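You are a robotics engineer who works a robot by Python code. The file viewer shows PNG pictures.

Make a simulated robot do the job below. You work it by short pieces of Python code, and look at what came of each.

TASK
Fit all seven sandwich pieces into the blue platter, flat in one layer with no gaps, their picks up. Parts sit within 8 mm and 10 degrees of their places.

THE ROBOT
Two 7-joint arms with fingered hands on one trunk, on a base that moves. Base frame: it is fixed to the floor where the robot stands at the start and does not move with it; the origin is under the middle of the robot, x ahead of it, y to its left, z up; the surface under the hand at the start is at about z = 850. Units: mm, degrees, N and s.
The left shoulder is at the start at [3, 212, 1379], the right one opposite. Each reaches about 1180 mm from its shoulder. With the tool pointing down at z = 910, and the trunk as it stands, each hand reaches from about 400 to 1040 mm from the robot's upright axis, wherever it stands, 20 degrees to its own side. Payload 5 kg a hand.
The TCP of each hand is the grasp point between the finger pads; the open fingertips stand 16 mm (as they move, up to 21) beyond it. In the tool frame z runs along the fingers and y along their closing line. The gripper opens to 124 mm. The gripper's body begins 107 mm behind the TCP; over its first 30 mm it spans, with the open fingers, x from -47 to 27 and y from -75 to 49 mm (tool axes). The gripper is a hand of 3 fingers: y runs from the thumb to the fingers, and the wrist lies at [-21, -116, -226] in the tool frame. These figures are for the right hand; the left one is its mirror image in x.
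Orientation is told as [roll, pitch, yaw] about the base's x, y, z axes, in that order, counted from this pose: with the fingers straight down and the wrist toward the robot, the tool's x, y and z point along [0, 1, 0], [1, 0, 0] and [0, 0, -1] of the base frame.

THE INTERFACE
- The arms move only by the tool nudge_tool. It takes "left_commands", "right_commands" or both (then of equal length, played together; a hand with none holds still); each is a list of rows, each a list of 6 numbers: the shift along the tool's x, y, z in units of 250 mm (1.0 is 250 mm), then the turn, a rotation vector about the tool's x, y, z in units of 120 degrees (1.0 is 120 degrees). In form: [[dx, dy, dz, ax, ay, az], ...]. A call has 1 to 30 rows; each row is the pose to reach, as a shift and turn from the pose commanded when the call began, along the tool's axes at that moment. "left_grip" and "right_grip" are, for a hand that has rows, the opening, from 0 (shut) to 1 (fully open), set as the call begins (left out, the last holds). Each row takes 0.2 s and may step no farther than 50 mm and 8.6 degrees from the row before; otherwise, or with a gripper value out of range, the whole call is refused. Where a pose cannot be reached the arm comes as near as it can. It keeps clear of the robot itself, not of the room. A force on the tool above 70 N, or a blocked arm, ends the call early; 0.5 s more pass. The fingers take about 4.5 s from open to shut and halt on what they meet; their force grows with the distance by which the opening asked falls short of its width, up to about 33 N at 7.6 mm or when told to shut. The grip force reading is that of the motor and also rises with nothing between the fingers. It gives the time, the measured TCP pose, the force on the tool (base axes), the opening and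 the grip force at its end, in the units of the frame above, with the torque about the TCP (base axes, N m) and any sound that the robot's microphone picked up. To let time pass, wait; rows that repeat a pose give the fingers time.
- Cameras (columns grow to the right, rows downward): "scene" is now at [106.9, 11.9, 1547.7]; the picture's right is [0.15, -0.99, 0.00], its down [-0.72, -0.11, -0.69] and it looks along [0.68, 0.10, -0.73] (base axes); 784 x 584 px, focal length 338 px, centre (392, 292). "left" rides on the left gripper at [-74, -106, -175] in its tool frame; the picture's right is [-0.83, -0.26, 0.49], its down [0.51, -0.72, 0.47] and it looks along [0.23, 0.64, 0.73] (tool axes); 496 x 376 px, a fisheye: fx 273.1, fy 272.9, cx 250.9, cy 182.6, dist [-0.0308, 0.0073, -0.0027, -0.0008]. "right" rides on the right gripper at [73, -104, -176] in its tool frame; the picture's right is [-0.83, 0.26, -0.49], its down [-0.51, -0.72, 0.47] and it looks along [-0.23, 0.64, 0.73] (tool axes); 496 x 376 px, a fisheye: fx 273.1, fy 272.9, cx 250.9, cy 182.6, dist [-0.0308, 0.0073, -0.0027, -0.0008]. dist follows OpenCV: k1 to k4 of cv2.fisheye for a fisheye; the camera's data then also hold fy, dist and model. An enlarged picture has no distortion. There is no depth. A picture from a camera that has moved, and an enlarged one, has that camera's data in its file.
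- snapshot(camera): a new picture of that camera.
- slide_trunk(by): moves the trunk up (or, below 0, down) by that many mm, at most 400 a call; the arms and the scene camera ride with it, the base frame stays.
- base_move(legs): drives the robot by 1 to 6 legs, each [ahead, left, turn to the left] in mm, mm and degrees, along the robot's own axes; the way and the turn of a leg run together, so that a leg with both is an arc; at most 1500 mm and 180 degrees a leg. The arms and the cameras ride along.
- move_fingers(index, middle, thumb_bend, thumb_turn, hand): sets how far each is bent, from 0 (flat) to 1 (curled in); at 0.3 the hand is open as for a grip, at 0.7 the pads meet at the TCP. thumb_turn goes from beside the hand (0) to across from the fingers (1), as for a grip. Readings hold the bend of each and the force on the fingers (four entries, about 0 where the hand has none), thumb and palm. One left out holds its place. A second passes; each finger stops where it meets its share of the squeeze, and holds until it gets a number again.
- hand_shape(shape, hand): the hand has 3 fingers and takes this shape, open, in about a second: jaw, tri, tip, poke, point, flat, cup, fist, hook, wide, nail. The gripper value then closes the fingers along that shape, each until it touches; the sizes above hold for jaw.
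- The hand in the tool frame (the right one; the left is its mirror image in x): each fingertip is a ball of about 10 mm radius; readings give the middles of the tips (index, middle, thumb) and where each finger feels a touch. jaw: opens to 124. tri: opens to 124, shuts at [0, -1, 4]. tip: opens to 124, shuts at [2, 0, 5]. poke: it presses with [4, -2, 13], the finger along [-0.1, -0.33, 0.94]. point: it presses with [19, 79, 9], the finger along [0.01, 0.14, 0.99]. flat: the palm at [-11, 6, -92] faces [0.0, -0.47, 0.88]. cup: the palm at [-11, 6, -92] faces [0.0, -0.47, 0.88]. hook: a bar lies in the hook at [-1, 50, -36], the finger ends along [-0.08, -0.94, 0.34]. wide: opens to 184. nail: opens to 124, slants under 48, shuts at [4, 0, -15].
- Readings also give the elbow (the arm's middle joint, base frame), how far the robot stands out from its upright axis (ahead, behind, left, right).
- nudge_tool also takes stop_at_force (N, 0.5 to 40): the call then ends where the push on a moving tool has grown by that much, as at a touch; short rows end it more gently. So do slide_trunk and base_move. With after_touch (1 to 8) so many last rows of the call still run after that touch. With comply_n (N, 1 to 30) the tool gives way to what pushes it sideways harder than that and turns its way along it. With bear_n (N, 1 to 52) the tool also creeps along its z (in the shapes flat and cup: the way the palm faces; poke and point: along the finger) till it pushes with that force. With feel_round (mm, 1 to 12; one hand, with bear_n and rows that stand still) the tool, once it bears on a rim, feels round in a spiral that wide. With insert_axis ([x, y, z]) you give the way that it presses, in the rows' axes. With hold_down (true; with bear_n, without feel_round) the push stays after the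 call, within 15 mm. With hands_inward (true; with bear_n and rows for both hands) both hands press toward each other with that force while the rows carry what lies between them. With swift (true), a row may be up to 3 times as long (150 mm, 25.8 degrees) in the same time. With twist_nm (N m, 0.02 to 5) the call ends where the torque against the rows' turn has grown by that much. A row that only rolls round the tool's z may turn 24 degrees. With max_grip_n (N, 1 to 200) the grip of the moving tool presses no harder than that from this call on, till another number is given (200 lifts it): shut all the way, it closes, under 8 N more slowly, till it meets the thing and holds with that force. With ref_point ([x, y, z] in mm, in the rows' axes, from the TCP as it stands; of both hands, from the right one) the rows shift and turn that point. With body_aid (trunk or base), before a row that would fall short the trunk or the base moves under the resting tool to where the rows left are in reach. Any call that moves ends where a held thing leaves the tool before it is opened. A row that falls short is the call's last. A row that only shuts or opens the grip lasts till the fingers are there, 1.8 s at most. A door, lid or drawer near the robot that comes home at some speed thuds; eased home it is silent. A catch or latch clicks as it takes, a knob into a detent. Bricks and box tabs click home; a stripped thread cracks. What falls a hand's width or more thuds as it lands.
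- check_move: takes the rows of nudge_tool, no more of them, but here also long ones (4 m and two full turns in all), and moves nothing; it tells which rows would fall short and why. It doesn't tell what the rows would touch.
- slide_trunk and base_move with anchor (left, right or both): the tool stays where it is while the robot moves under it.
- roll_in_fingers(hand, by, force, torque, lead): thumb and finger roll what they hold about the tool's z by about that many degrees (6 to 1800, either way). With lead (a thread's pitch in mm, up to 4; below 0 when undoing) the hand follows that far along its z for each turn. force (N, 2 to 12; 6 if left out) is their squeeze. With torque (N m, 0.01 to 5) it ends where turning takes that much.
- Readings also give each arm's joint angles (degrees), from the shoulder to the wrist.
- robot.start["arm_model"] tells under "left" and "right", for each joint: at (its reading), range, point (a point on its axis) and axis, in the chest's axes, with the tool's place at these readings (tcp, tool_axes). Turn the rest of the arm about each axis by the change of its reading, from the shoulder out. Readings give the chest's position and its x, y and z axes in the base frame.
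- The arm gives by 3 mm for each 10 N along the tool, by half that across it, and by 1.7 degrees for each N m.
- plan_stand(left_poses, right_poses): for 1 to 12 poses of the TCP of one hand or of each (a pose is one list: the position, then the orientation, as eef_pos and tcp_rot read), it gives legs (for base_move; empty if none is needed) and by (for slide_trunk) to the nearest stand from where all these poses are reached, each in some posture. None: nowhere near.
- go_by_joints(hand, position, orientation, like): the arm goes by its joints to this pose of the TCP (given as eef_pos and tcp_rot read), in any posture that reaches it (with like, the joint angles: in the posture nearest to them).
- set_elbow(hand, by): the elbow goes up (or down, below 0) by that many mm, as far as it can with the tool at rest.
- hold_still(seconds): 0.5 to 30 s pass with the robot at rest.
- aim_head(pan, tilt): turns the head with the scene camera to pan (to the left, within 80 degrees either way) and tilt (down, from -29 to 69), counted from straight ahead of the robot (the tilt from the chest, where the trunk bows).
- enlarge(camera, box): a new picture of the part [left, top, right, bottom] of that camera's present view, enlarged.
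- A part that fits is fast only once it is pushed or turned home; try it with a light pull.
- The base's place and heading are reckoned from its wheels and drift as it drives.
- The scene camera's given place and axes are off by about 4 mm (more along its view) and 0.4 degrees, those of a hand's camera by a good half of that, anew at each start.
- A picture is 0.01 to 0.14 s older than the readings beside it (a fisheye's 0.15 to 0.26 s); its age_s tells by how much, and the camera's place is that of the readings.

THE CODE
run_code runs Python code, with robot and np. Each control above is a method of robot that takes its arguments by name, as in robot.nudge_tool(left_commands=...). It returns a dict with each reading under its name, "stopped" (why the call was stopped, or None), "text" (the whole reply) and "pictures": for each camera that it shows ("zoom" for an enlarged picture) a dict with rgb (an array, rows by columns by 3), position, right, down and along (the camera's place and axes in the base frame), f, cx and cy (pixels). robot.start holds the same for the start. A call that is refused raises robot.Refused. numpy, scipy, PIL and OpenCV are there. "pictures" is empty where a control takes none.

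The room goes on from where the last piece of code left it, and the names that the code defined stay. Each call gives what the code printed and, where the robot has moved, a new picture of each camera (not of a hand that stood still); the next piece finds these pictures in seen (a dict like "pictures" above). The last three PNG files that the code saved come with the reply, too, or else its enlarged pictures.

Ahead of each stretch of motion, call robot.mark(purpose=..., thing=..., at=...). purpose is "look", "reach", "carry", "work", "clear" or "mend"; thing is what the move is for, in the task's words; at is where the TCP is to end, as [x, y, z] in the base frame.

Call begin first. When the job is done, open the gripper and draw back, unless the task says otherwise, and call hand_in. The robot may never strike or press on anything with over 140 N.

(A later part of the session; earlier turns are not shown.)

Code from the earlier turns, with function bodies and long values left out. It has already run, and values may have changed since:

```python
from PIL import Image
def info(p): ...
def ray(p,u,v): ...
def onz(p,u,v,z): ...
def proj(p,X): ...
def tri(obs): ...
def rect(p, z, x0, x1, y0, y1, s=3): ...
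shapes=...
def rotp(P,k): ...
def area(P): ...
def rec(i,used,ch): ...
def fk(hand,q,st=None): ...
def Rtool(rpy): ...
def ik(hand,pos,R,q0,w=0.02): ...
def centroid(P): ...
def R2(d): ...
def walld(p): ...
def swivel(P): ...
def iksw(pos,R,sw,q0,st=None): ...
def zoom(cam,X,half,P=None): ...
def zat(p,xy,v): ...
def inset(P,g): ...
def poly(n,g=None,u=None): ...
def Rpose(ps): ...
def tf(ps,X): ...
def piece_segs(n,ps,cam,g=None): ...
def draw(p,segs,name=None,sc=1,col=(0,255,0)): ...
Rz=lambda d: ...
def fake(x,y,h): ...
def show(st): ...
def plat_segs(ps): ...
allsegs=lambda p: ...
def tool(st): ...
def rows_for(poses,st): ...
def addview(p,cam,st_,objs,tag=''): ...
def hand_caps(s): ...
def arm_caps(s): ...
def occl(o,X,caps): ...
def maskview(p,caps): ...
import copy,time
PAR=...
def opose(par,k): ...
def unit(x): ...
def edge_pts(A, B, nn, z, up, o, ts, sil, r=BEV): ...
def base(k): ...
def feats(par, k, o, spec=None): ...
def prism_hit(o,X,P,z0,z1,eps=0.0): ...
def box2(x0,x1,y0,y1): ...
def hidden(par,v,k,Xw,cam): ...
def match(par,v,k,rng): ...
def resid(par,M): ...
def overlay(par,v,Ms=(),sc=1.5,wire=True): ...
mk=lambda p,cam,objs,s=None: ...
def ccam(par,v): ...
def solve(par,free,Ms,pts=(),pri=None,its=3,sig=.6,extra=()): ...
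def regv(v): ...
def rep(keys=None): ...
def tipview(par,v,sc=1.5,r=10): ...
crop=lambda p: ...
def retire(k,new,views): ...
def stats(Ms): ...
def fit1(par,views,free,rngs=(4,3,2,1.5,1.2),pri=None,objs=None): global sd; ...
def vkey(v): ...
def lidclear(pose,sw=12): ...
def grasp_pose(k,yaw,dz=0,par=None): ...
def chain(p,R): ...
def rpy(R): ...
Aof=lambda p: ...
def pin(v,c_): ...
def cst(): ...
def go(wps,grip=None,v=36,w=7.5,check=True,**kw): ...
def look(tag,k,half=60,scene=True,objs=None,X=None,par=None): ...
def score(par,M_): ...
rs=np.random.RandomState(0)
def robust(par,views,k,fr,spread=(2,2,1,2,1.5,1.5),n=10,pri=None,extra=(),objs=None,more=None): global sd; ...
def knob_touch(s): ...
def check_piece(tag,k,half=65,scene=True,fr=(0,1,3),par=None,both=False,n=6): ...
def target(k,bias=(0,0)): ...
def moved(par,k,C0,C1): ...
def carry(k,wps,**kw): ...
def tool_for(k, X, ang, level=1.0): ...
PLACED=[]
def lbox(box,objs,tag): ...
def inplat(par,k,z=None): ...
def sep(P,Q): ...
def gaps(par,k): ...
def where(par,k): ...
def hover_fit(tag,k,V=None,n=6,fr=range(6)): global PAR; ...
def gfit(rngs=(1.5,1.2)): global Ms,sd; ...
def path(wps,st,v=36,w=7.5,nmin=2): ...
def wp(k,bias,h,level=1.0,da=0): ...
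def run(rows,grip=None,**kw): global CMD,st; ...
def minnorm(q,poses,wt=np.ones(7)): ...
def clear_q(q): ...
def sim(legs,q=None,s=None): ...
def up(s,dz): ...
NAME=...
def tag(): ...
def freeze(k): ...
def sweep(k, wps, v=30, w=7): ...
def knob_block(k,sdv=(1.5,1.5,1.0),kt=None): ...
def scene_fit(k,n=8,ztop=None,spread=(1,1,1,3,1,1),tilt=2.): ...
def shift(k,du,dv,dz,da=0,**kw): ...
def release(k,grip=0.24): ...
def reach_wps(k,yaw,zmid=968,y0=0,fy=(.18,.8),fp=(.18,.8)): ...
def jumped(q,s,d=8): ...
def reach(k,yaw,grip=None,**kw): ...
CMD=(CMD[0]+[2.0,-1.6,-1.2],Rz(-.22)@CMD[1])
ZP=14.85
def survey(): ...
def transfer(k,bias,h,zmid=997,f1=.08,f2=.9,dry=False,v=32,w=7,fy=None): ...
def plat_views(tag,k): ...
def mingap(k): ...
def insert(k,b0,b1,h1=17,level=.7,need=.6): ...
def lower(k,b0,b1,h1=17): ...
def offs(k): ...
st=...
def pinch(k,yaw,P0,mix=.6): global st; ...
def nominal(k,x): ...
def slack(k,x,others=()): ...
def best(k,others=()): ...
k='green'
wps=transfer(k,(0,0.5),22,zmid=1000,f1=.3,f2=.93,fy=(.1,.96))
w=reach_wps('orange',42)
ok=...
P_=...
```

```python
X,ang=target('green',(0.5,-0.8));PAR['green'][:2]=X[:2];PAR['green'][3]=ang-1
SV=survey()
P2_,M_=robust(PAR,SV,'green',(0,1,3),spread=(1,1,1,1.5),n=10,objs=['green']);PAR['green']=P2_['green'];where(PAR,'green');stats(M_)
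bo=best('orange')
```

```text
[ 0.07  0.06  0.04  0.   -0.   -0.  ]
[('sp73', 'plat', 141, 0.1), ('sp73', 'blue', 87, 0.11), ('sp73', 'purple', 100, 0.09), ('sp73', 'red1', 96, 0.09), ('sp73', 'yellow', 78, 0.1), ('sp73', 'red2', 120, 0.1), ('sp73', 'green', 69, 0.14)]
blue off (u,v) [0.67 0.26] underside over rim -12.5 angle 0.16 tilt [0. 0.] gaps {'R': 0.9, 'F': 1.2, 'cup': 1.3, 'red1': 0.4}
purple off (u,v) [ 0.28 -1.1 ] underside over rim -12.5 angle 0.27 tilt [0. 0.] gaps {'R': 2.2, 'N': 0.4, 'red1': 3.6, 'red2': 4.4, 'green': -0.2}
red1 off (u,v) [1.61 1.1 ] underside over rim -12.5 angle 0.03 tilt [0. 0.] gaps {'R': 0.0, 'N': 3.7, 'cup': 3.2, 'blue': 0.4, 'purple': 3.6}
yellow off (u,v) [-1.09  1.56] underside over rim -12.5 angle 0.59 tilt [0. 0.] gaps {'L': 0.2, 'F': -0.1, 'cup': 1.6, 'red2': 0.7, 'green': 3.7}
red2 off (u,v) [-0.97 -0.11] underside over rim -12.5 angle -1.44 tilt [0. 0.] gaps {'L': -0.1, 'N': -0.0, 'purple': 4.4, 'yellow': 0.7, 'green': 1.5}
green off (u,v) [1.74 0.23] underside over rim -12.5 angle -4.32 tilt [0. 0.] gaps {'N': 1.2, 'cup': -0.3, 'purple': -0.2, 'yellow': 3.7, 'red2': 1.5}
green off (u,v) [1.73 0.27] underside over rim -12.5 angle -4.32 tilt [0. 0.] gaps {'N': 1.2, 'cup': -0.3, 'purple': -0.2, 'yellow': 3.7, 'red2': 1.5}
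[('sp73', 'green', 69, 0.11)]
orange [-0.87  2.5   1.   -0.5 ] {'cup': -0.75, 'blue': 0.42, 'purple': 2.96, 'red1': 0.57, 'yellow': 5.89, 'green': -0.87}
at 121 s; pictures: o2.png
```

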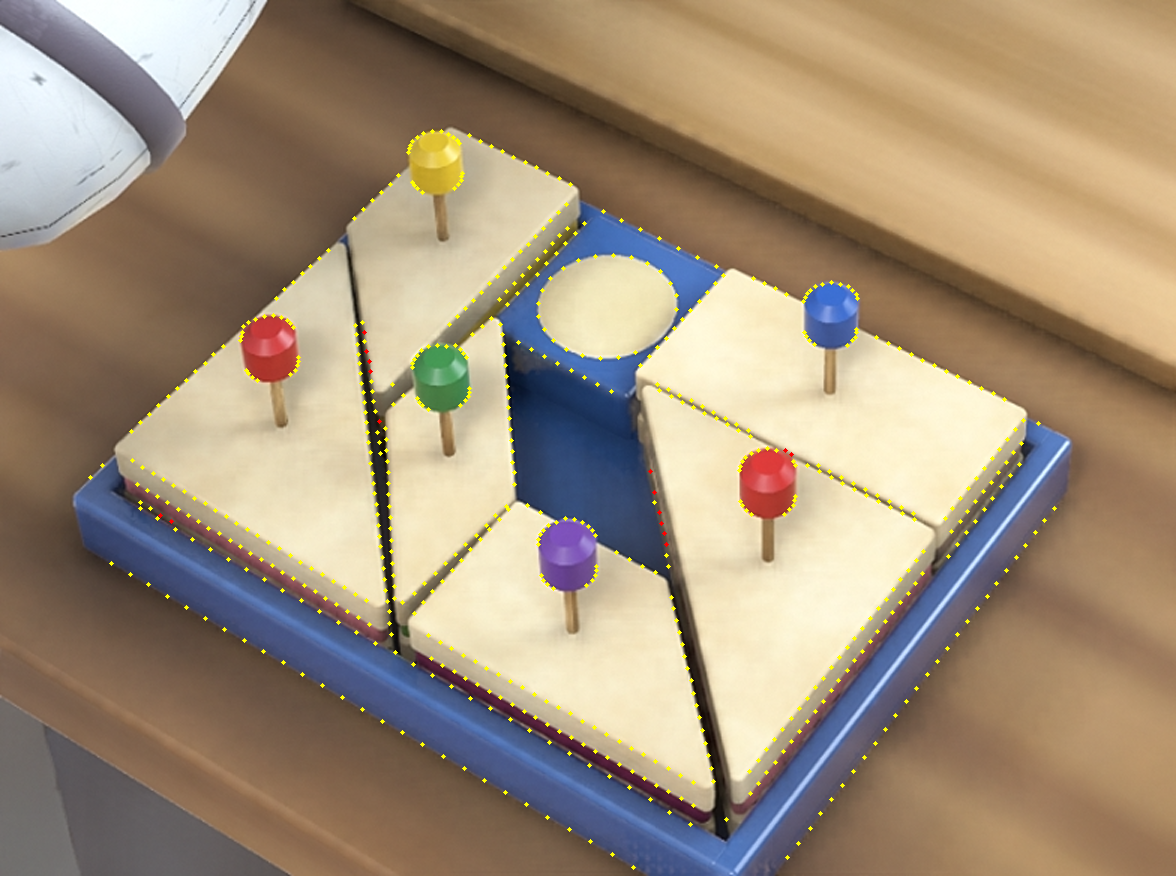

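```python
k='green';PO=P_
g=grasp_pose(k,42);robot.mark(purpose='mend',thing=NAME[k],at=[float(x) for x in g[:3]])
a_=np.array(up(cst(),0));b_=np.array(grasp_pose(k,42,27));m_=(a_+b_)/2;m_[2]=964
sim([[list(m_),list(b_)]]);go([m_,b_])
def place_views(k):
    t=tag();V=plat_views(t,k);vf={'v_left_'+t:range(6),'v_scene_'+t:range(6)}
    best_=None
    for i in range(5):
        P3=copy.deepcopy(PAR);P3['v_left_'+t][:3]+=rs.randn(3)*1.5*(i>0)
        M_=fit1(P3,V,vf,(3,2,1.3,1.1));sc=score(P3,M_)
        if best_ is None or sc>best_[0]: best_=(sc,P3,M_)
    _,P3,M_=best_
    c1=ccam(P3,V[0]);c0=ccam(PAR,V[0]);X=tf(opose(PAR,k),[0,0,29.5])
    Xt=CMD[1].T@(c0['position']+Aof(c0)@Aof(c1).T@(X-c1['position'])-CMD[0])
    print('head in the true tool frame',Xt,P3['v_left_'+t])
    Image.fromarray(overlay(P3,V[0],M_,1.5,False)).save('o1.png');return Xt
Xt=place_views(k)
```

```text
[529. 126. 945.   0.   0.  42.] q [  6.  23.   8. 126.   5. -95.  33.] sw 26 {'marg': 18, 'lid': 127, 'wall': 69, 'tab': 163}
stopped None t 123.2 pos [529.8, 126.8, 944.9] rot [-0.2, -0.2, 41.8] F [0.5, 0.3, 0.0] w 26.5 gf 0.0
  q [6.3, 23.5, 8.4, 125.7, 5.3, -94.9, 33.2] elbow [47.1, 49.1, 938.9] sw 26 wall 253 chest [61.5, -362.8, 1380.5]
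  tips [[-8.8, 20.9, 4.3], [16.1, 22.6, 4.4], [-0.4, -24.2, 3.2]] ff [0.1, 0.0, 0.1, 0.0, 0.0, 0.1] [("left joints allow a turn about the tool's z of", [250.0, -120.0])]
  cmd [529.46 126.21 944.75] [ 0.  0. 42.] read-cmd [0.34 0.59 0.15]
head in the true tool frame [ 3.51  1.1  32.71] [-1.67  1.54 -0.96  0.42  0.03 -0.06]
at 123 s; pictures: scene, left, o1.png
```

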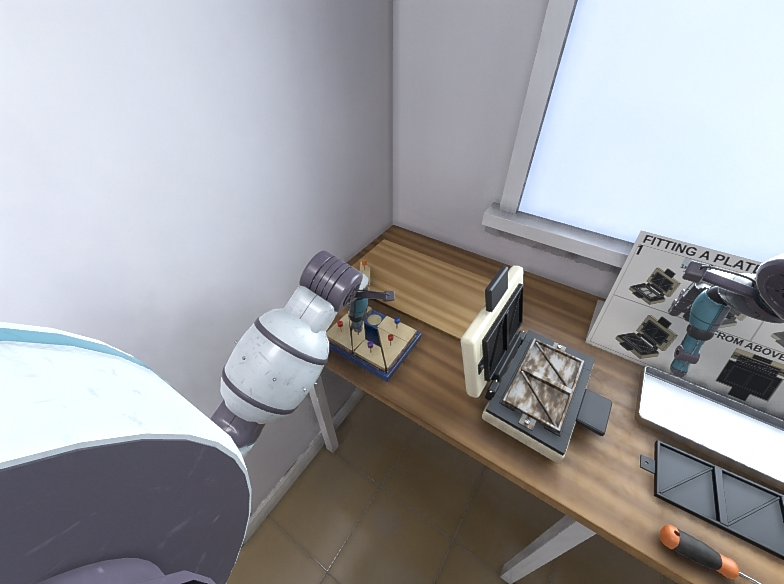

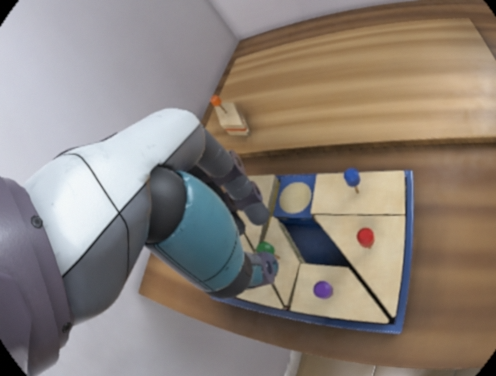

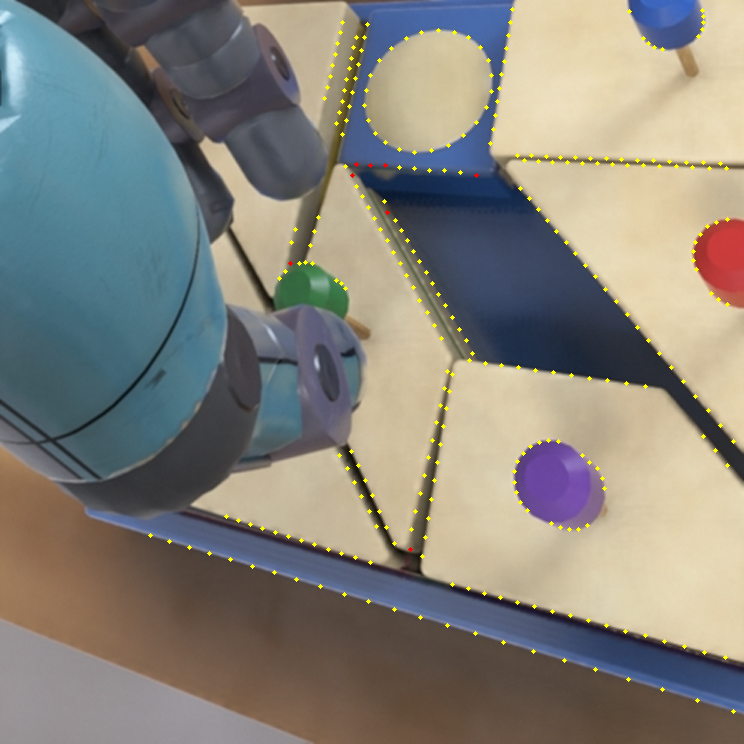

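```python
p=CMD[0]+CMD[1]@(Xt-[3.7,1.3,5.0])
go([list(p)+[0,0,42]],v=14)
Xt=place_views(k)
if np.linalg.norm(Xt-[4,1,4.5])<2.8:
    run([[0.]*6],0,max_grip_n=5)
    for i in range(3):
        if st['left_finger forces'][4]>2.3: break
        st=robot.hold_still(seconds=0.6);show(st)
def held_fit(k,n=14,fr=(0,1,3),spread=(1.5,1.5,.5,3,1,1)):
    t=tag();V=plat_views(t,k);vf={'v_left_'+t:range(6),'v_scene_'+t:range(6)}
    fit1(PAR,V,vf,(3,2,1.3),objs=['plat']+[j for j in PLACED if j!=k])
    P3,M_=robust(PAR,[V[0],V[-1]],k,fr,spread=spread,n=n,objs=[k]);PAR[k]=P3[k];stats(M_);where(PAR,k)
    c1=ccam(PAR,V[0]);P4=dict(PAR);P4['v_left_'+t]=np.zeros(6);c0=ccam(P4,V[0]);X=tf(opose(PAR,k),[0,0,29.5])
    print('head in the true tool frame',CMD[1].T@(c0['position']+Aof(c0)@Aof(c1).T@(X-c1['position'])-CMD[0]))
    ims=[]
    for v,sc in ((V[0],1.5),(V[-1],744/584)):
        P=tf(opose(PAR,k),np.c_[poly(k,.65,47.7),np.zeros(len(shapes[k]))])
        ims.append(draw(ccam(PAR,v),[[P[i-1],P[i]] for i in range(len(P))]+piece_segs(k,opose(PAR,k),ccam(PAR,v))[-33:],sc=sc))
    Image.fromarray(np.hstack(ims)).save('o1.png');return V
PAR[k][3]+=2
held_fit(k);
```

```text
stopped None t 124.5 pos [529.8, 126.7, 915.7] rot [-0.2, -0.2, 41.8] F [0.7, 0.2, -0.2] w 26.5 gf 0.1
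  q [4.4, 22.6, 8.0, 123.8, 4.2, -91.2, 33.5] elbow [36.8, 39.2, 939.6] sw 26 wall 262 chest [61.6, -362.8, 1380.4]
  tips [[-8.8, 20.9, 4.3], [16.1, 22.6, 4.4], [-0.4, -24.2, 3.2]] ff [0.0, 0.1, 0.0, 0.0, 0.0, 0.0] [("left joints allow a turn about the tool's z of", [250.0, -130.0])]
  cmd [529.44 125.94 917.04] [ 0.  0. 42.] read-cmd [ 0.36  0.76 -1.34]
head in the true tool frame [3.56 1.01 3.74] [-1.3   1.53  0.33  0.34  0.08  0.03]
stopped None t 126.1 pos [529.7, 126.8, 915.7] rot [-0.2, -0.2, 41.8] F [-1.1, 0.3, -0.1] w 3.9 gf 3.5
  q [4.4, 22.6, 8.0, 123.8, 4.2, -91.2, 33.5] elbow [36.8, 39.2, 939.6] sw 26 wall 262 chest [61.7, -362.8, 1380.4]
  tips [[-8.0, 7.9, 4.6], [16.5, 10.7, 4.9], [0.2, -14.4, 2.6]] ff [1.6, 2.5, 0.1, 0.0, 3.5, 0.0] [('left_mean force', [0.2, 0.16, 0.26]), ('left_touch', [[-0.9, 3.2, 4.2], [10.4, 5.0, 5.1], [1.3, -6.4, 2.8]]), ('right_mean force', [-0.12, -0.01, 0.28]), ("left joints allow a turn about the tool's z of", [250.0, -130.0])]
  cmd [529.44 125.94 917.04] [ 0.  0. 42.] read-cmd [ 0.26  0.86 -1.34]
[('lp76', 'green', 35, 0.16), ('sp76', 'green', 31, 0.13)]
green off (u,v) [ 2.8  -0.95] underside over rim -12.5 angle -0.96 tilt [0. 0.] gaps {'N': 1.2, 'cup': 2.1, 'purple': -1.3, 'yellow': 4.7, 'red2': 3.7}
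head in the true tool frame [ 3.4  -0.51  3.27]
at 126 s; pictures: scene, left, o1.png
```

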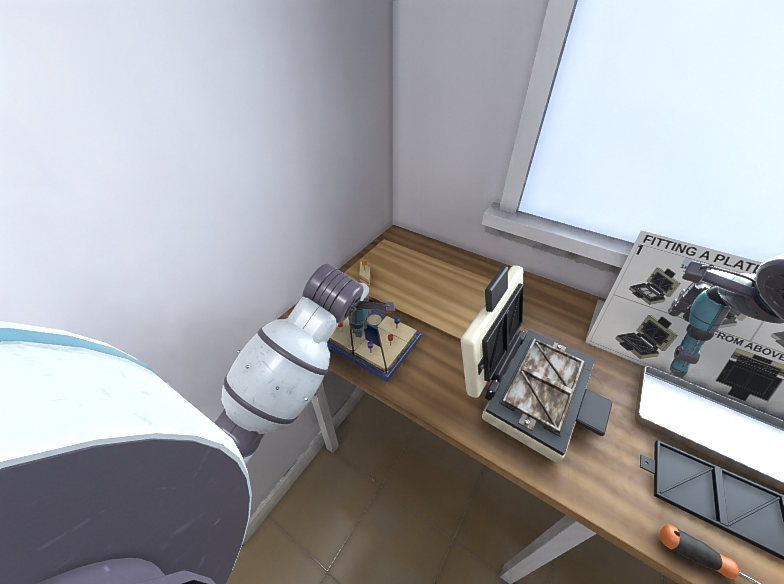

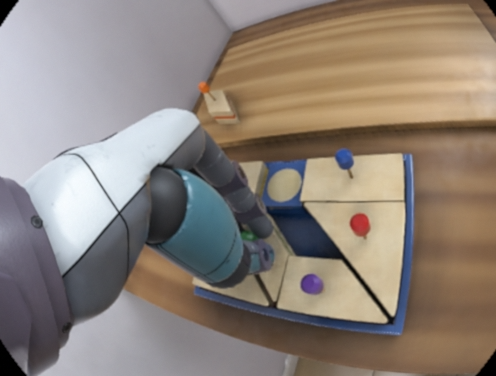

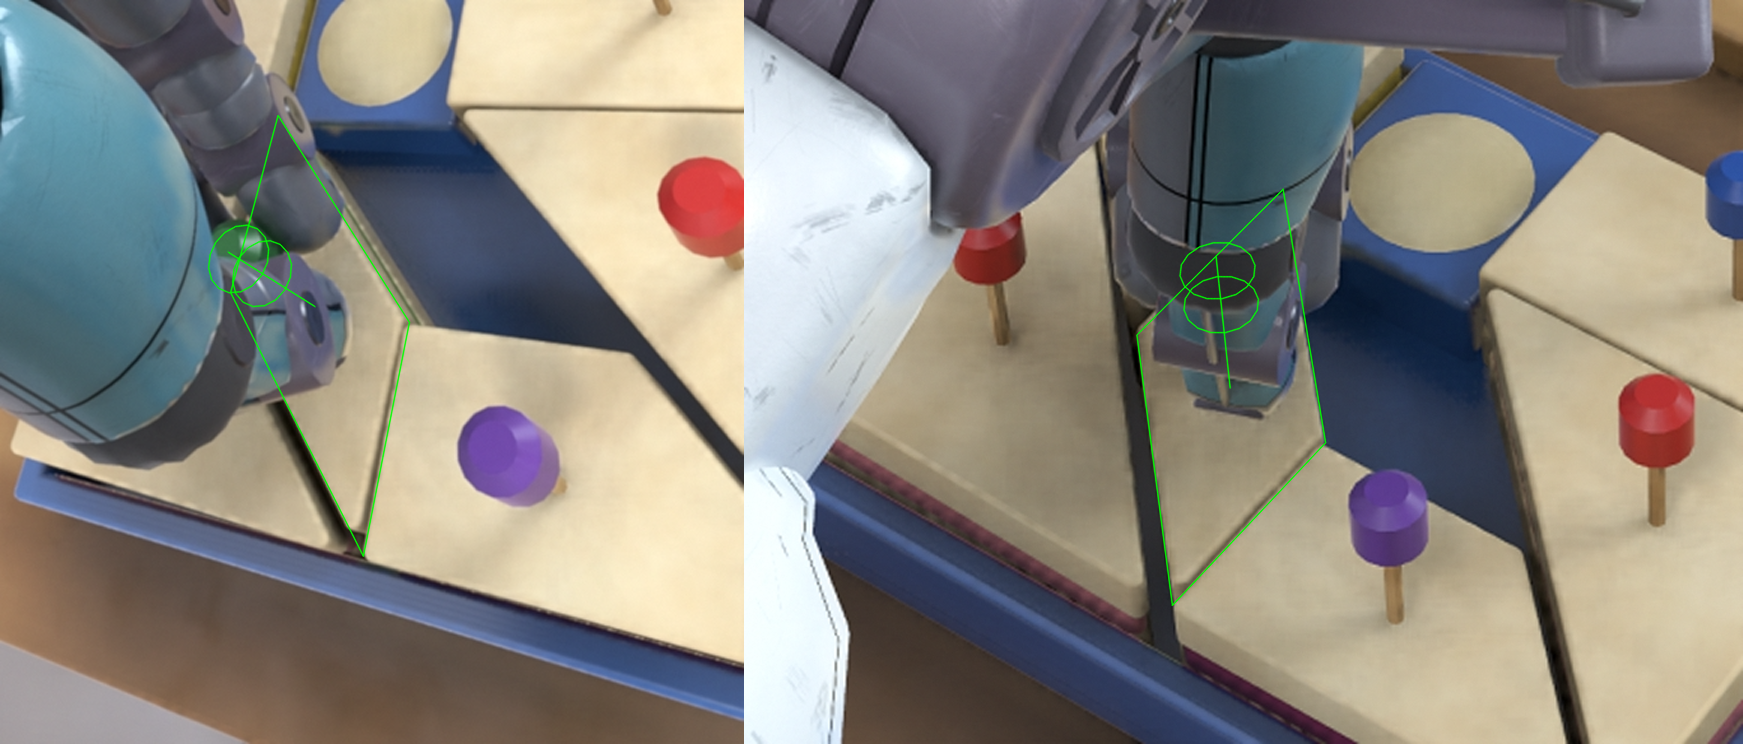

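```python
X,ang=target(k,(1.5,0.3));PAR[k][:2]=X[:2];PAR[k][3]=ang-1
Rp=Rpose(PAR['plat']);e=list(rpy(CMD[1]))
W=[list(CMD[0]+Rp@np.array(d))+e for d in ([-0.8,-0.5,0.9],[-2.3,-1.5,0.7],[-2.3,-1.5,-0.3])]
C0=CMD;run(rows_for([(np.array(w[:3]),Rtool(w[3:])) for w in W+W[-1:]],cst()));moved(PAR,k,C0,CMD)
held_fit(k,n=6,spread=(.6,.6,.5,1.5,1,1));
```

```text
stopped None t 127.0 pos [527.3, 130.6, 915.9] rot [-0.3, -0.2, 41.8] F [0.8, -0.4, 1.5] w 3.8 gf 3.5
  q [4.0, 22.8, 8.5, 123.9, 4.6, -90.9, 33.3] elbow [32.1, 39.4, 941.7] sw 26 wall 261 chest [61.6, -362.9, 1380.5]
  tips [[-7.5, 8.2, 3.4], [15.9, 10.1, 5.1], [0.2, -14.4, 2.6]] ff [1.9, 2.2, 0.0, 0.1, 3.8, 0.0] [('left_touch', [[-1.5, 4.2, 5.2], [10.5, 5.5, 5.1], [1.8, -6.5, 3.2]]), ("left joints allow a turn about the tool's z of", [250.0, -130.0])]
  cmd [527.62 127.99 916.74] [ 0.  0. 42.] read-cmd [-0.32  2.61 -0.84]
[('lp77', 'green', 34, 0.19), ('sp77', 'green', 21, 0.3)]
green off (u,v) [-1.23 -1.61] underside over rim -12.8 angle 0.50 tilt [-0. -0.] gaps {'N': 1.2, 'cup': 3.4, 'purple': 2.5, 'yellow': 0.5, 'red2': -0.1}
head in the true tool frame [3.81 1.11 4.03]
at 127 s; pictures: scene, left, o1.png
```

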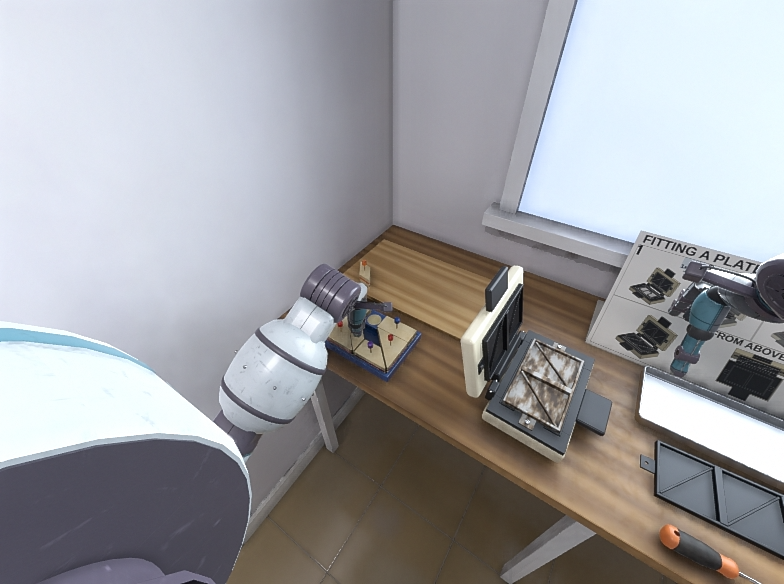

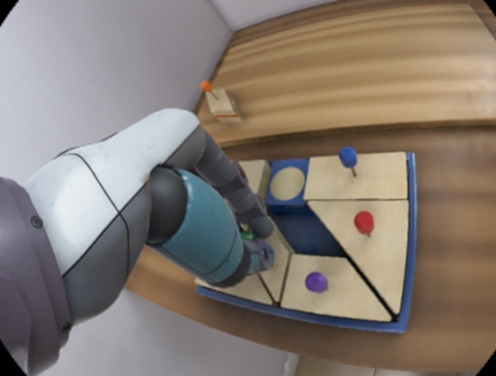

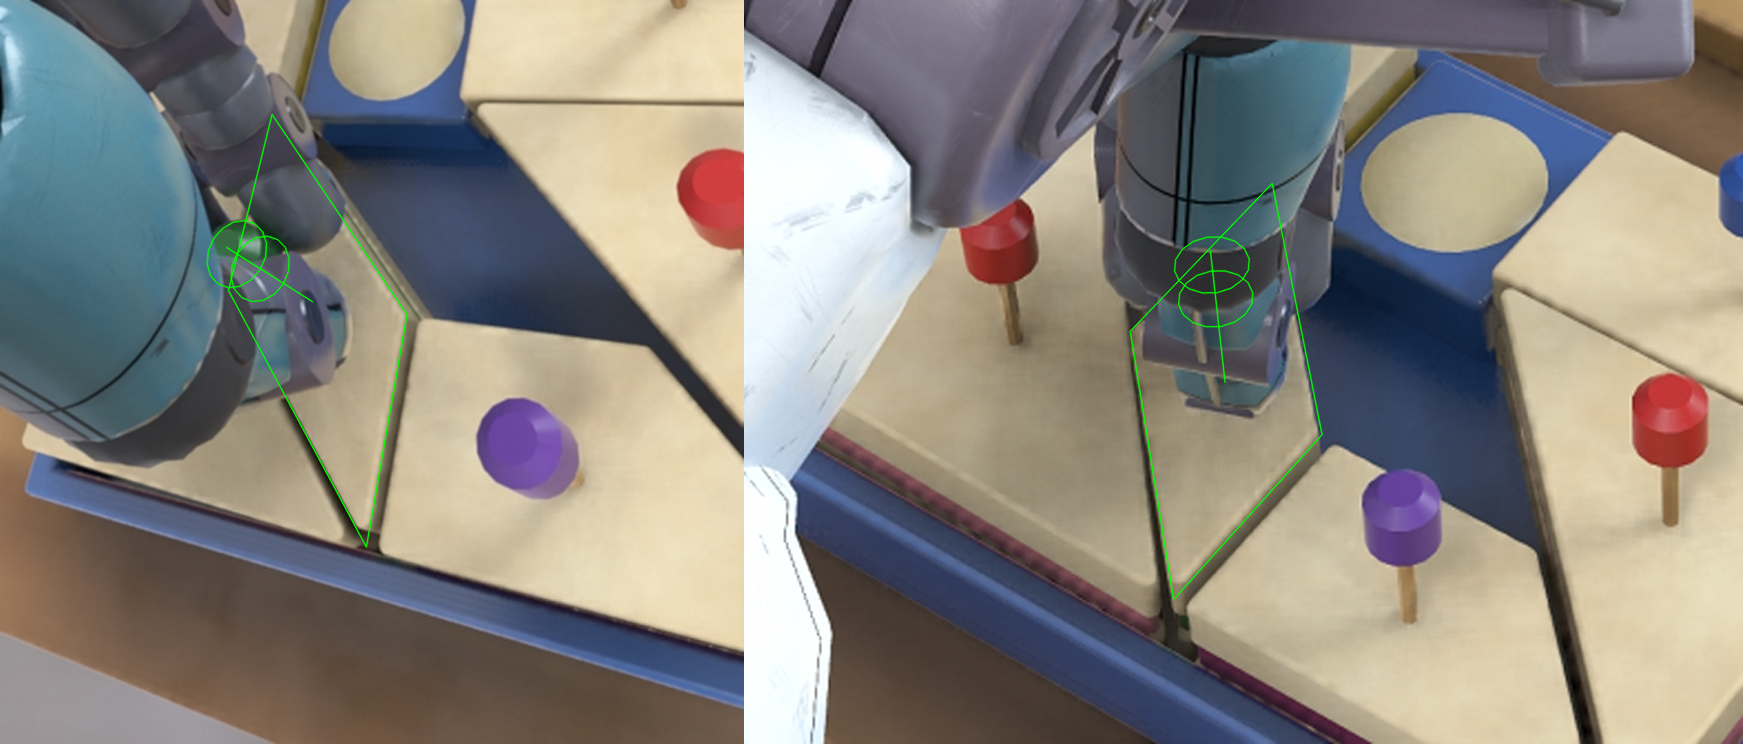

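```python
release(k,0.2);PAR[k][2]=PAR['plat'][2]+ZP-PAR['ztop'][0]
held_fit(k,n=12);bo=best('orange')
```

```text
stopped None t 128.4 pos [526.7, 129.5, 916.0] rot [-0.2, -0.2, 41.8] F [0.2, -0.1, 0.8] w 25.1 gf 0.1
  q [4.0, 22.8, 8.5, 123.8, 4.6, -90.9, 33.3] elbow [32.8, 41.4, 938.9] sw 26 wall 259 chest [61.7, -362.8, 1380.4]
  tips [[-9.8, 21.8, 4.6], [14.6, 21.7, 5.7], [0.1, -24.4, 3.8]] ff [0.1, 0.0, 0.1, 0.0, 0.0, 0.0] [('left_mean force', [0.06, -0.13, 0.8]), ('right_mean force', [-0.07, 0.22, 0.14]), ("left joints allow a turn about the tool's z of", [250.0, -130.0])]
  cmd [527.62 127.99 916.74] [ 0.  0. 42.] read-cmd [-0.92  1.51 -0.74]
[('lp78', 'green', 42, 0.1), ('sp78', 'green', 16, 0.1)]
green off (u,v) [-0.62 -2.25] underside over rim -12.5 angle -0.40 tilt [-0. -0.] gaps {'N': 0.2, 'cup': 3.7, 'purple': 2.1, 'yellow': 1.2, 'red2': 0.2}
head in the true tool frame [2.62 0.24 2.8 ]
orange [ 1.59 -0.25 -1.    0.5 ] {'cup': 1.65, 'blue': 3.21, 'purple': 1.59, 'red1': 3.68, 'yellow': 2.71, 'green': 1.68}
at 128 s; pictures: scene, left, o1.png
```

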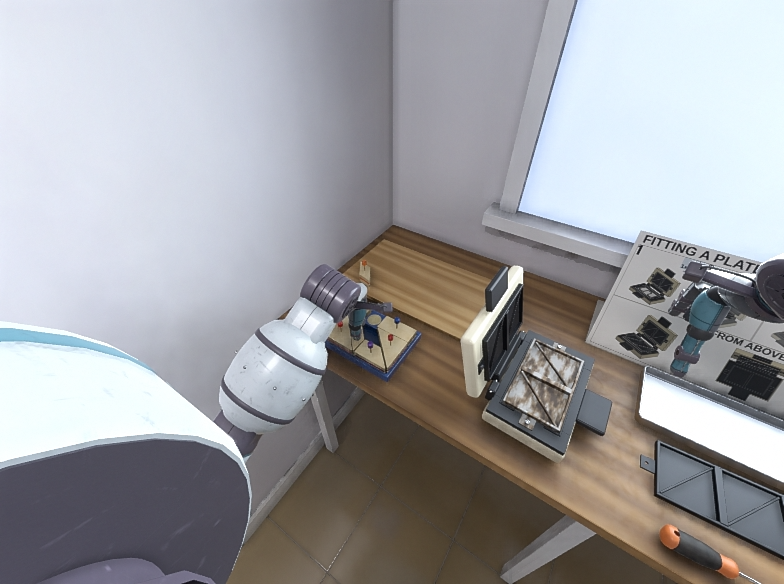

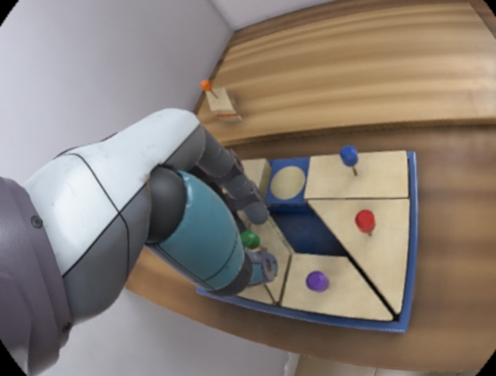

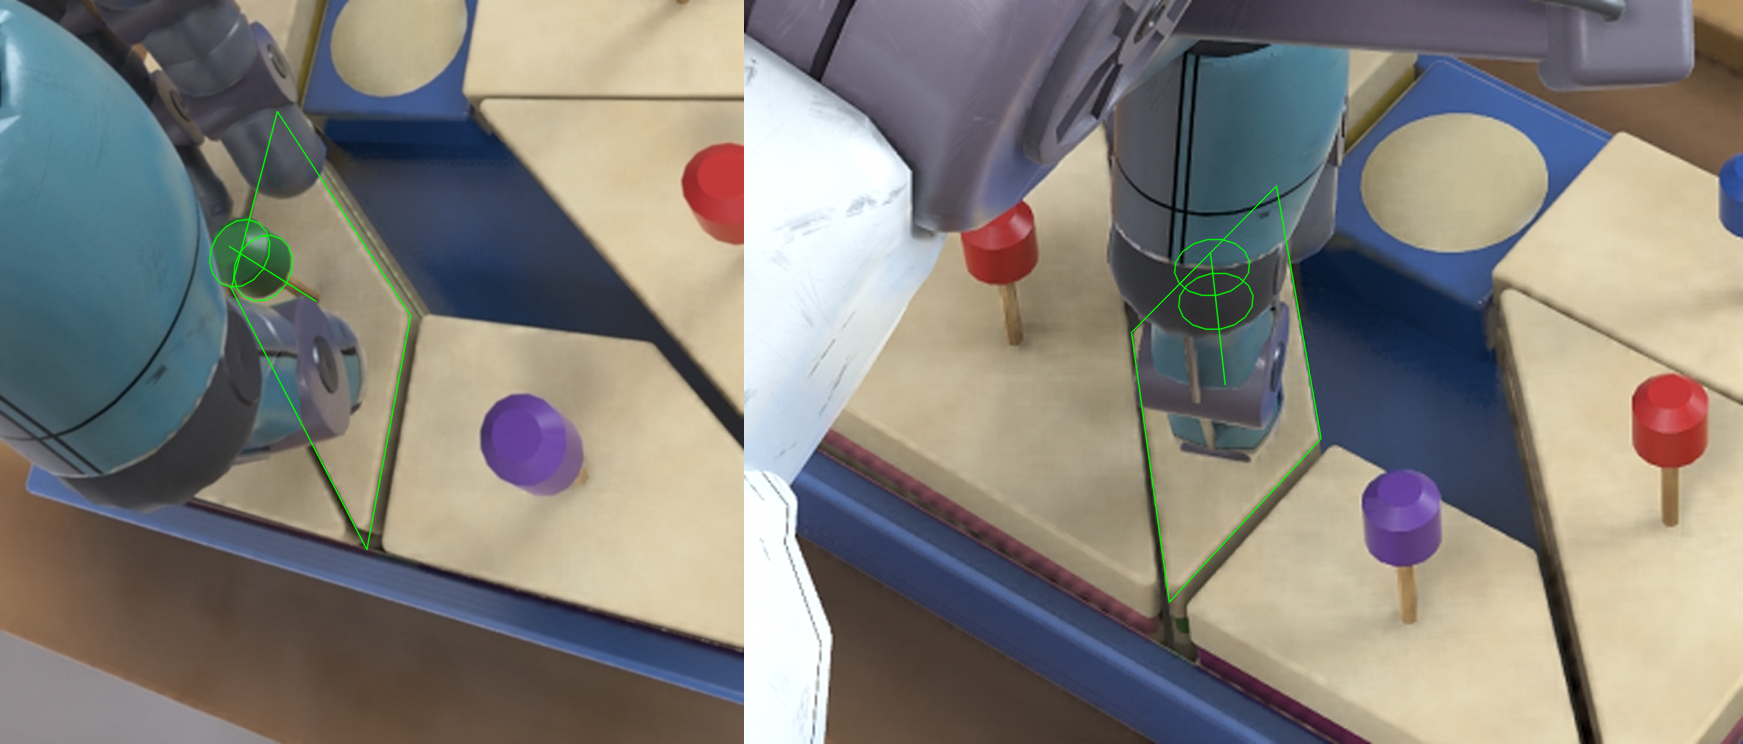

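```python
V,P_=reach('orange',42)
SV=survey();print(slack('orange',(1.2,-1,0)),slack('orange',(0.3,-0.1,0)))
```

```text
[716. 291. 951.   0.   0.  42.] q [ 32.  28.   5.  88.  10. -82.  25.] sw 24 {'marg': 18, 'lid': 125, 'wall': 62, 'tab': 164}
stopped None t 131.0 pos [714.4, 291.8, 949.9] rot [-0.2, -0.1, 41.8] F [0.3, 0.2, -0.2] w 25.6 gf 0.0
  q [31.9, 28.1, 5.6, 87.8, 9.7, -81.7, 23.9] elbow [222.5, 109.2, 1011.6] sw 24 wall 219 chest [61.7, -362.9, 1380.4]
  tips [[-9.8, 21.8, 4.6], [14.6, 21.7, 5.7], [0.1, -24.4, 3.8]] ff [0.0, 0.0, 0.0, 0.1, 0.0, 0.0] [("left joints allow a turn about the tool's z of", [140.0, -140.0])]
  cmd [715.95 291.26 950.67] [ 0.  0. 42.] read-cmd [-1.55  0.54 -0.77]
[791.0, 260.0, 609.0, 606.0]
seen [717.27 294.52   0.    -2.43   0.     0.  ] change [ 3.37 -0.95  0.    0.24  0.    0.  ] [(65, 0.12)]
head in tool frame [ 1.54  3.17 31.5 ]
[ 0.08  0.03  0.1  -0.   -0.    0.  ]
[('sp80', 'plat', 143, 0.11), ('sp80', 'blue', 87, 0.1), ('sp80', 'purple', 100, 0.07), ('sp80', 'red1', 97, 0.1), ('sp80', 'yellow', 77, 0.11), ('sp80', 'red2', 98, 0.09), ('sp80', 'green', 54, 0.1)]
blue off (u,v) [0.65 0.2 ] underside over rim -12.5 angle 0.11 tilt [0. 0.] gaps {'R': 1.0, 'F': 1.4, 'cup': 1.3, 'red1': 0.4}
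purple off (u,v) [ 0.52 -1.16] underside over rim -12.5 angle 0.18 tilt [0. 0.] gaps {'R': 2.0, 'N': 0.4, 'red1': 3.4, 'red2': 4.6, 'green': 2.2}
red1 off (u,v) [1.6  1.02] underside over rim -12.5 angle -0.00 tilt [0. 0.] gaps {'R': 0.1, 'N': 3.6, 'cup': 3.2, 'blue': 0.4, 'purple': 3.4}
yellow off (u,v) [-1.1   1.56] underside over rim -12.5 angle 0.57 tilt [0. 0.] gaps {'L': 0.2, 'F': -0.1, 'cup': 1.6, 'red2': 0.9, 'green': 1.4}
red2 off (u,v) [-1.06 -0.16] underside over rim -12.5 angle -1.29 tilt [0. 0.] gaps {'L': -0.1, 'N': 0.1, 'purple': 4.6, 'yellow': 0.9, 'green': 0.3}
green off (u,v) [-0.48 -2.46] underside over rim -12.5 angle -0.49 tilt [0. 0.] gaps {'N': -0.1, 'cup': 3.8, 'purple': 2.2, 'yellow': 1.4, 'red2': 0.3}
{'cup': 1.65, 'blue': 2.41, 'purple': 1.43, 'red1': 3.01, 'yellow': 4.39, 'green': 3.1} {'cup': 0.75, 'blue': 1.99, 'purple': 2.33, 'red1': 3.01, 'yellow': 3.49, 'green': 3.1}
at 131 s; pictures: scene, left, o1.png, o2.png
```

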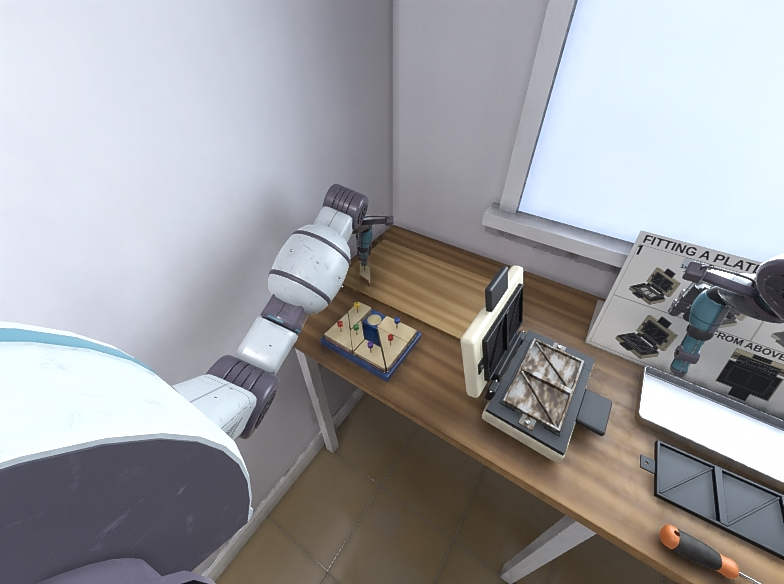

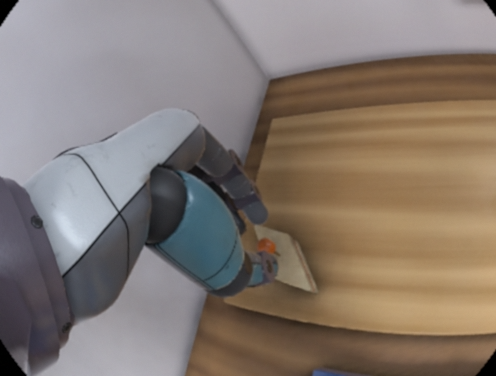

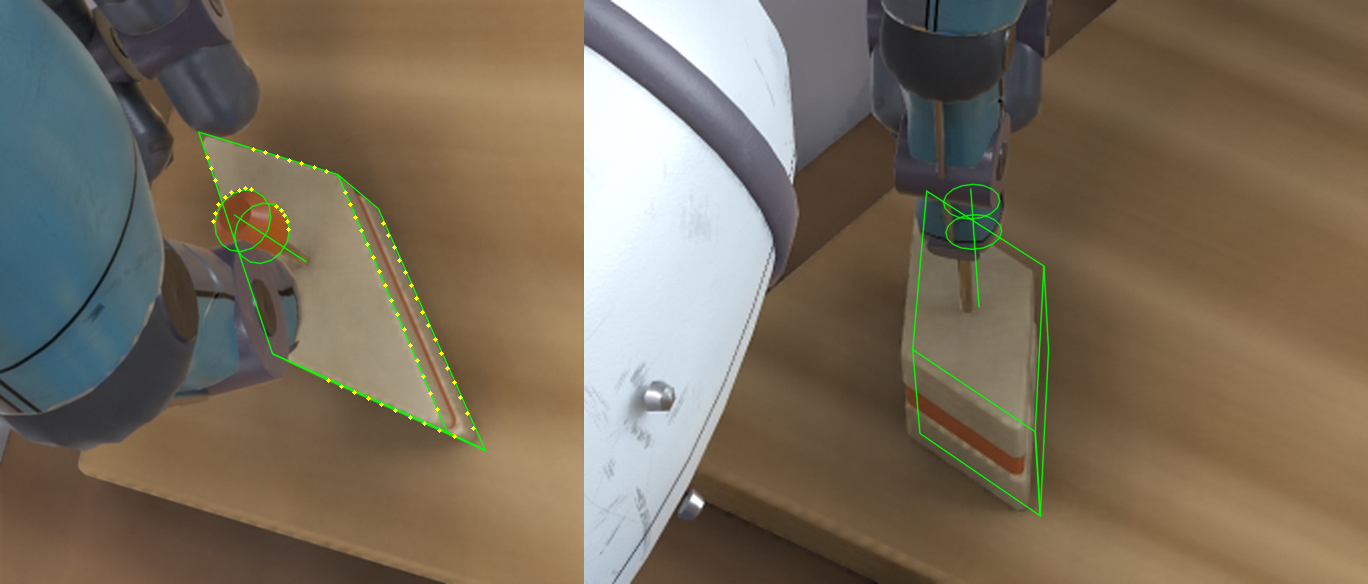

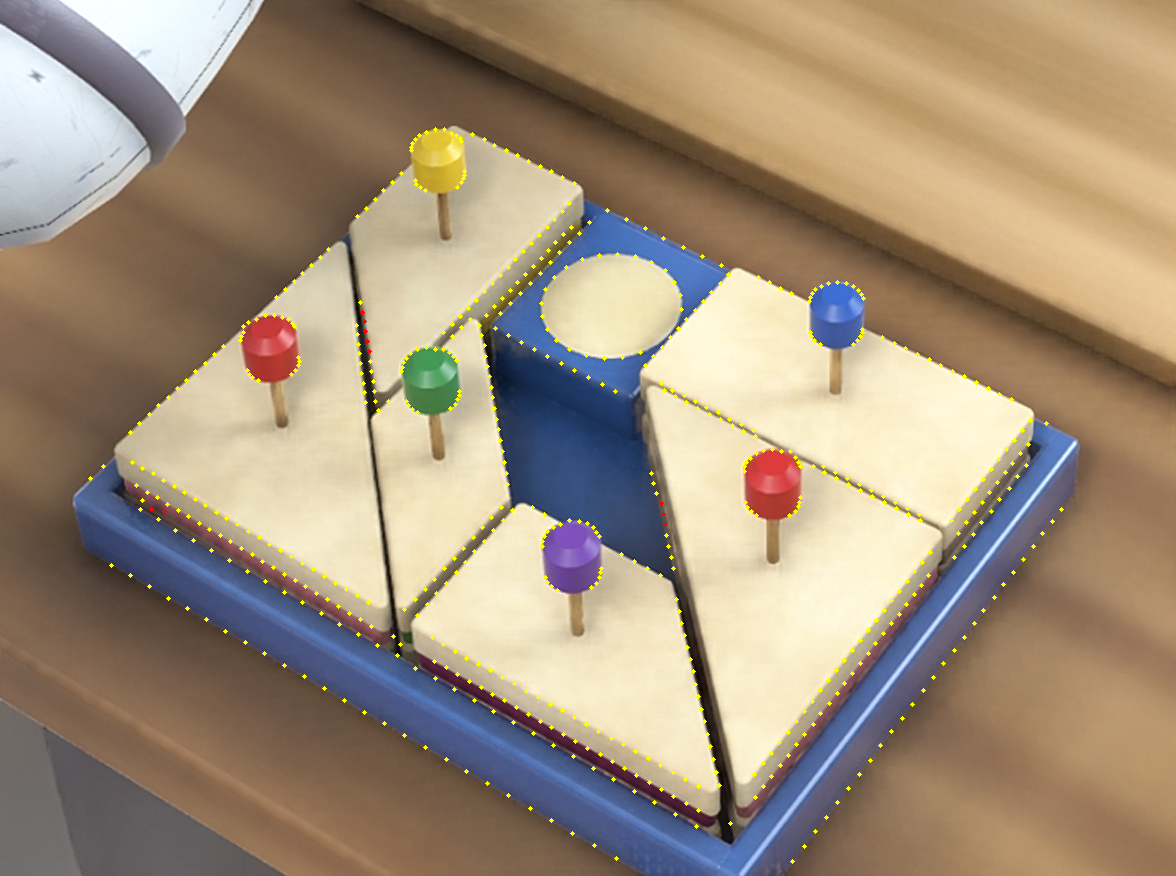

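```python
k='orange';KT=np.array([4.0,1.1,4.5])
CMD=(CMD[0]+[-1.2,0.9,-1.0],CMD[1])
V,P_=check_piece(tag(),k,scene=False,fr=range(4))
pinch(k,42,P_,mix=.8)
wps=transfer(k,(0.3,0),22,dry=True,zmid=1000,f1=.25,f2=.93,fy=(.25,.96));sim([wps],jumped(st['left_joint angles'],cst()));
```

```text
seen [716.19 295.77  -1.63  -2.44   0.     0.  ] change [ 2.29  0.29 -1.63  0.24  0.    0.  ] [(65, 0.11)]
head in tool frame [ 1.71  3.49 32.13]
stopped None t 132.3 pos [719.0, 292.6, 922.5] rot [-0.2, -0.1, 41.8] F [0.1, 0.0, 0.2] w 25.6 gf 0.0
  q [31.2, 27.3, 5.2, 85.6, 8.9, -78.7, 24.2] elbow [218.3, 104.0, 1009.5] sw 24 wall 223 chest [61.7, -362.7, 1380.4]
  tips [[-9.8, 21.8, 4.6], [14.6, 21.7, 5.7], [0.1, -24.4, 3.8]] ff [0.0, 0.0, 0.0, 0.0, 0.0, 0.1] [("left joints allow a turn about the tool's z of", [130.0, -130.0])]
  cmd [717.59 292.   921.87] [ 0.  0. 42.] read-cmd [1.41 0.6  0.63]
seen [714.42 295.8   -2.55  -2.77   0.     0.  ] change [-1.31  0.09 -1.25 -0.28  0.    0.  ] [(48, 0.11)]
head in tool frame [4.95 0.18 5.25]
Traceback (most recent call last):
  File "code90", line 4, in <module>
    pinch(k,42,P_,mix=.8)
    ~~~~~^^^^^^^^^^^^^^^^
  File "code73", line 10, in pinch
    if d>4 or score(P_,M_)<25: raise Exception('not centred: %.1f, score %.0f'%(d,score(P_,M_)))
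                               ^^^^^^^^^^^^^^^^^^^^^^^^^^^^^^^^^^^^^^^^^^^^^^^^^^^^^^^^^^^^^^^^^
Exception: not centred: 1.5, score 25
at 132 s; pictures: scene, left, o1.png
```

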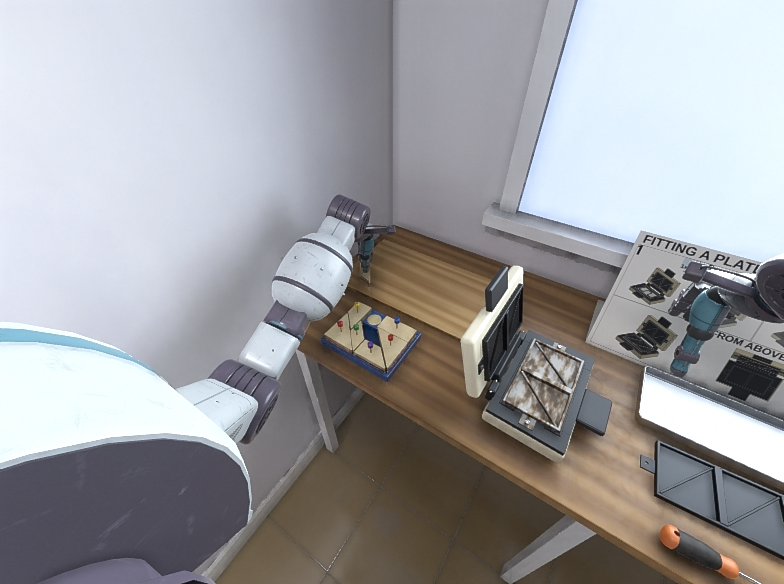

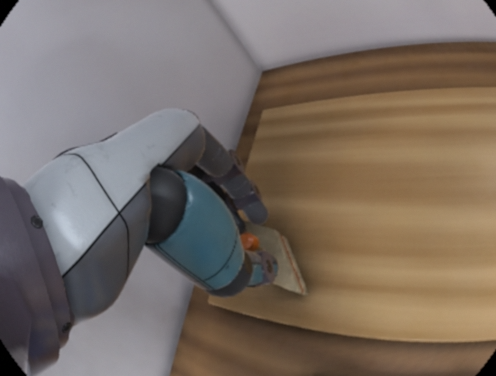

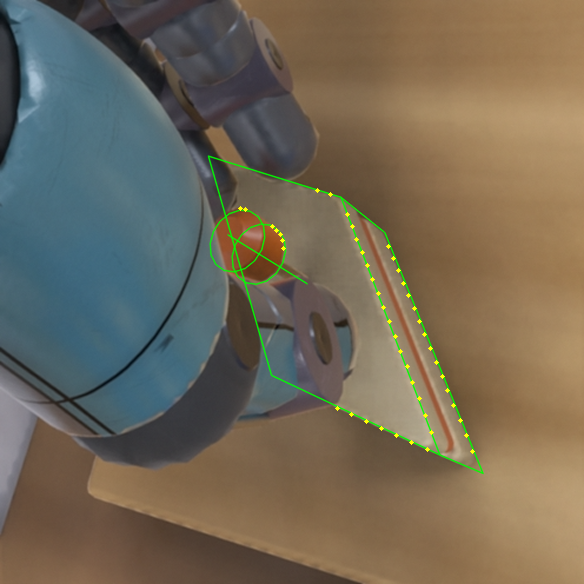

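```python
PAR[k]=np.array([714.42,295.8,-2.55,-2.77,0,0])
run([[0.]*6],0,max_grip_n=5)
for i in range(3):
    if st['left_finger forces'][4]>2.5: break
    st=robot.hold_still(seconds=0.6);show(st)
PAR[k][3]+=3
V,P_=check_piece(tag(),k,half=70,scene=True,n=10,fr=(0,1,3));PAR[k]=P_[k]
wps=transfer(k,(0.3,0),22,dry=True,zmid=1000,f1=.25,f2=.93,fy=(.25,.96));sim([wps],jumped(st['left_joint angles'],cst()));
```

```text
stopped None t 134.1 pos [718.9, 292.4, 922.7] rot [-0.2, -0.2, 41.8] F [0.0, 0.2, 0.2] w 3.3 gf 3.5
  q [31.1, 27.3, 5.2, 85.7, 8.9, -78.7, 24.2] elbow [219.8, 101.1, 1010.1] sw 24 wall 226 chest [61.6, -362.8, 1380.4]
  tips [[-8.5, 8.0, 5.1], [15.6, 11.6, 5.5], [-0.2, -12.3, 2.9]] ff [0.5, 2.7, 0.0, 0.0, 2.7, 0.1] [('left_mean force', [0.12, 0.19, 0.22]), ('left_touch', [[-0.6, 3.6, 5.4], [9.9, 6.6, 4.7], [4.2, -5.3, 2.9]]), ('right_mean force', [-0.03, 0.21, 0.04]), ("left joints allow a turn about the tool's z of", [130.0, -130.0])]
  cmd [717.59 292.   921.87] [ 0.  0. 42.] read-cmd [1.31 0.4  0.83]
seen [715.92 296.91  -2.55   4.46   0.     0.  ] change [1.5  1.11 0.   4.23 0.   0.  ] [(42, 0.1)]
head in tool frame [4.78 2.04 5.25]
[556. 107. 953.   0.   0.  46.] q [ 11.  22.   4. 124.  -0. -99.  37.] sw 23 {'marg': 12, 'lid': 103, 'wall': 63, 'tab': 156}
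14 {'red1': 7.0, 'green': 7.0, 'yellow': 7.0, 'blue': 7.0, 'purple': 7.0}
[556. 107. 953.   0.   0.  46.] q [ 11.  29.  -1. 124.   5. -99.  45.] sw 32 {'marg': 12, 'lid': 103, 'wall': 63, 'tab': 164}
at 134 s; pictures: scene, left, o1.png
```

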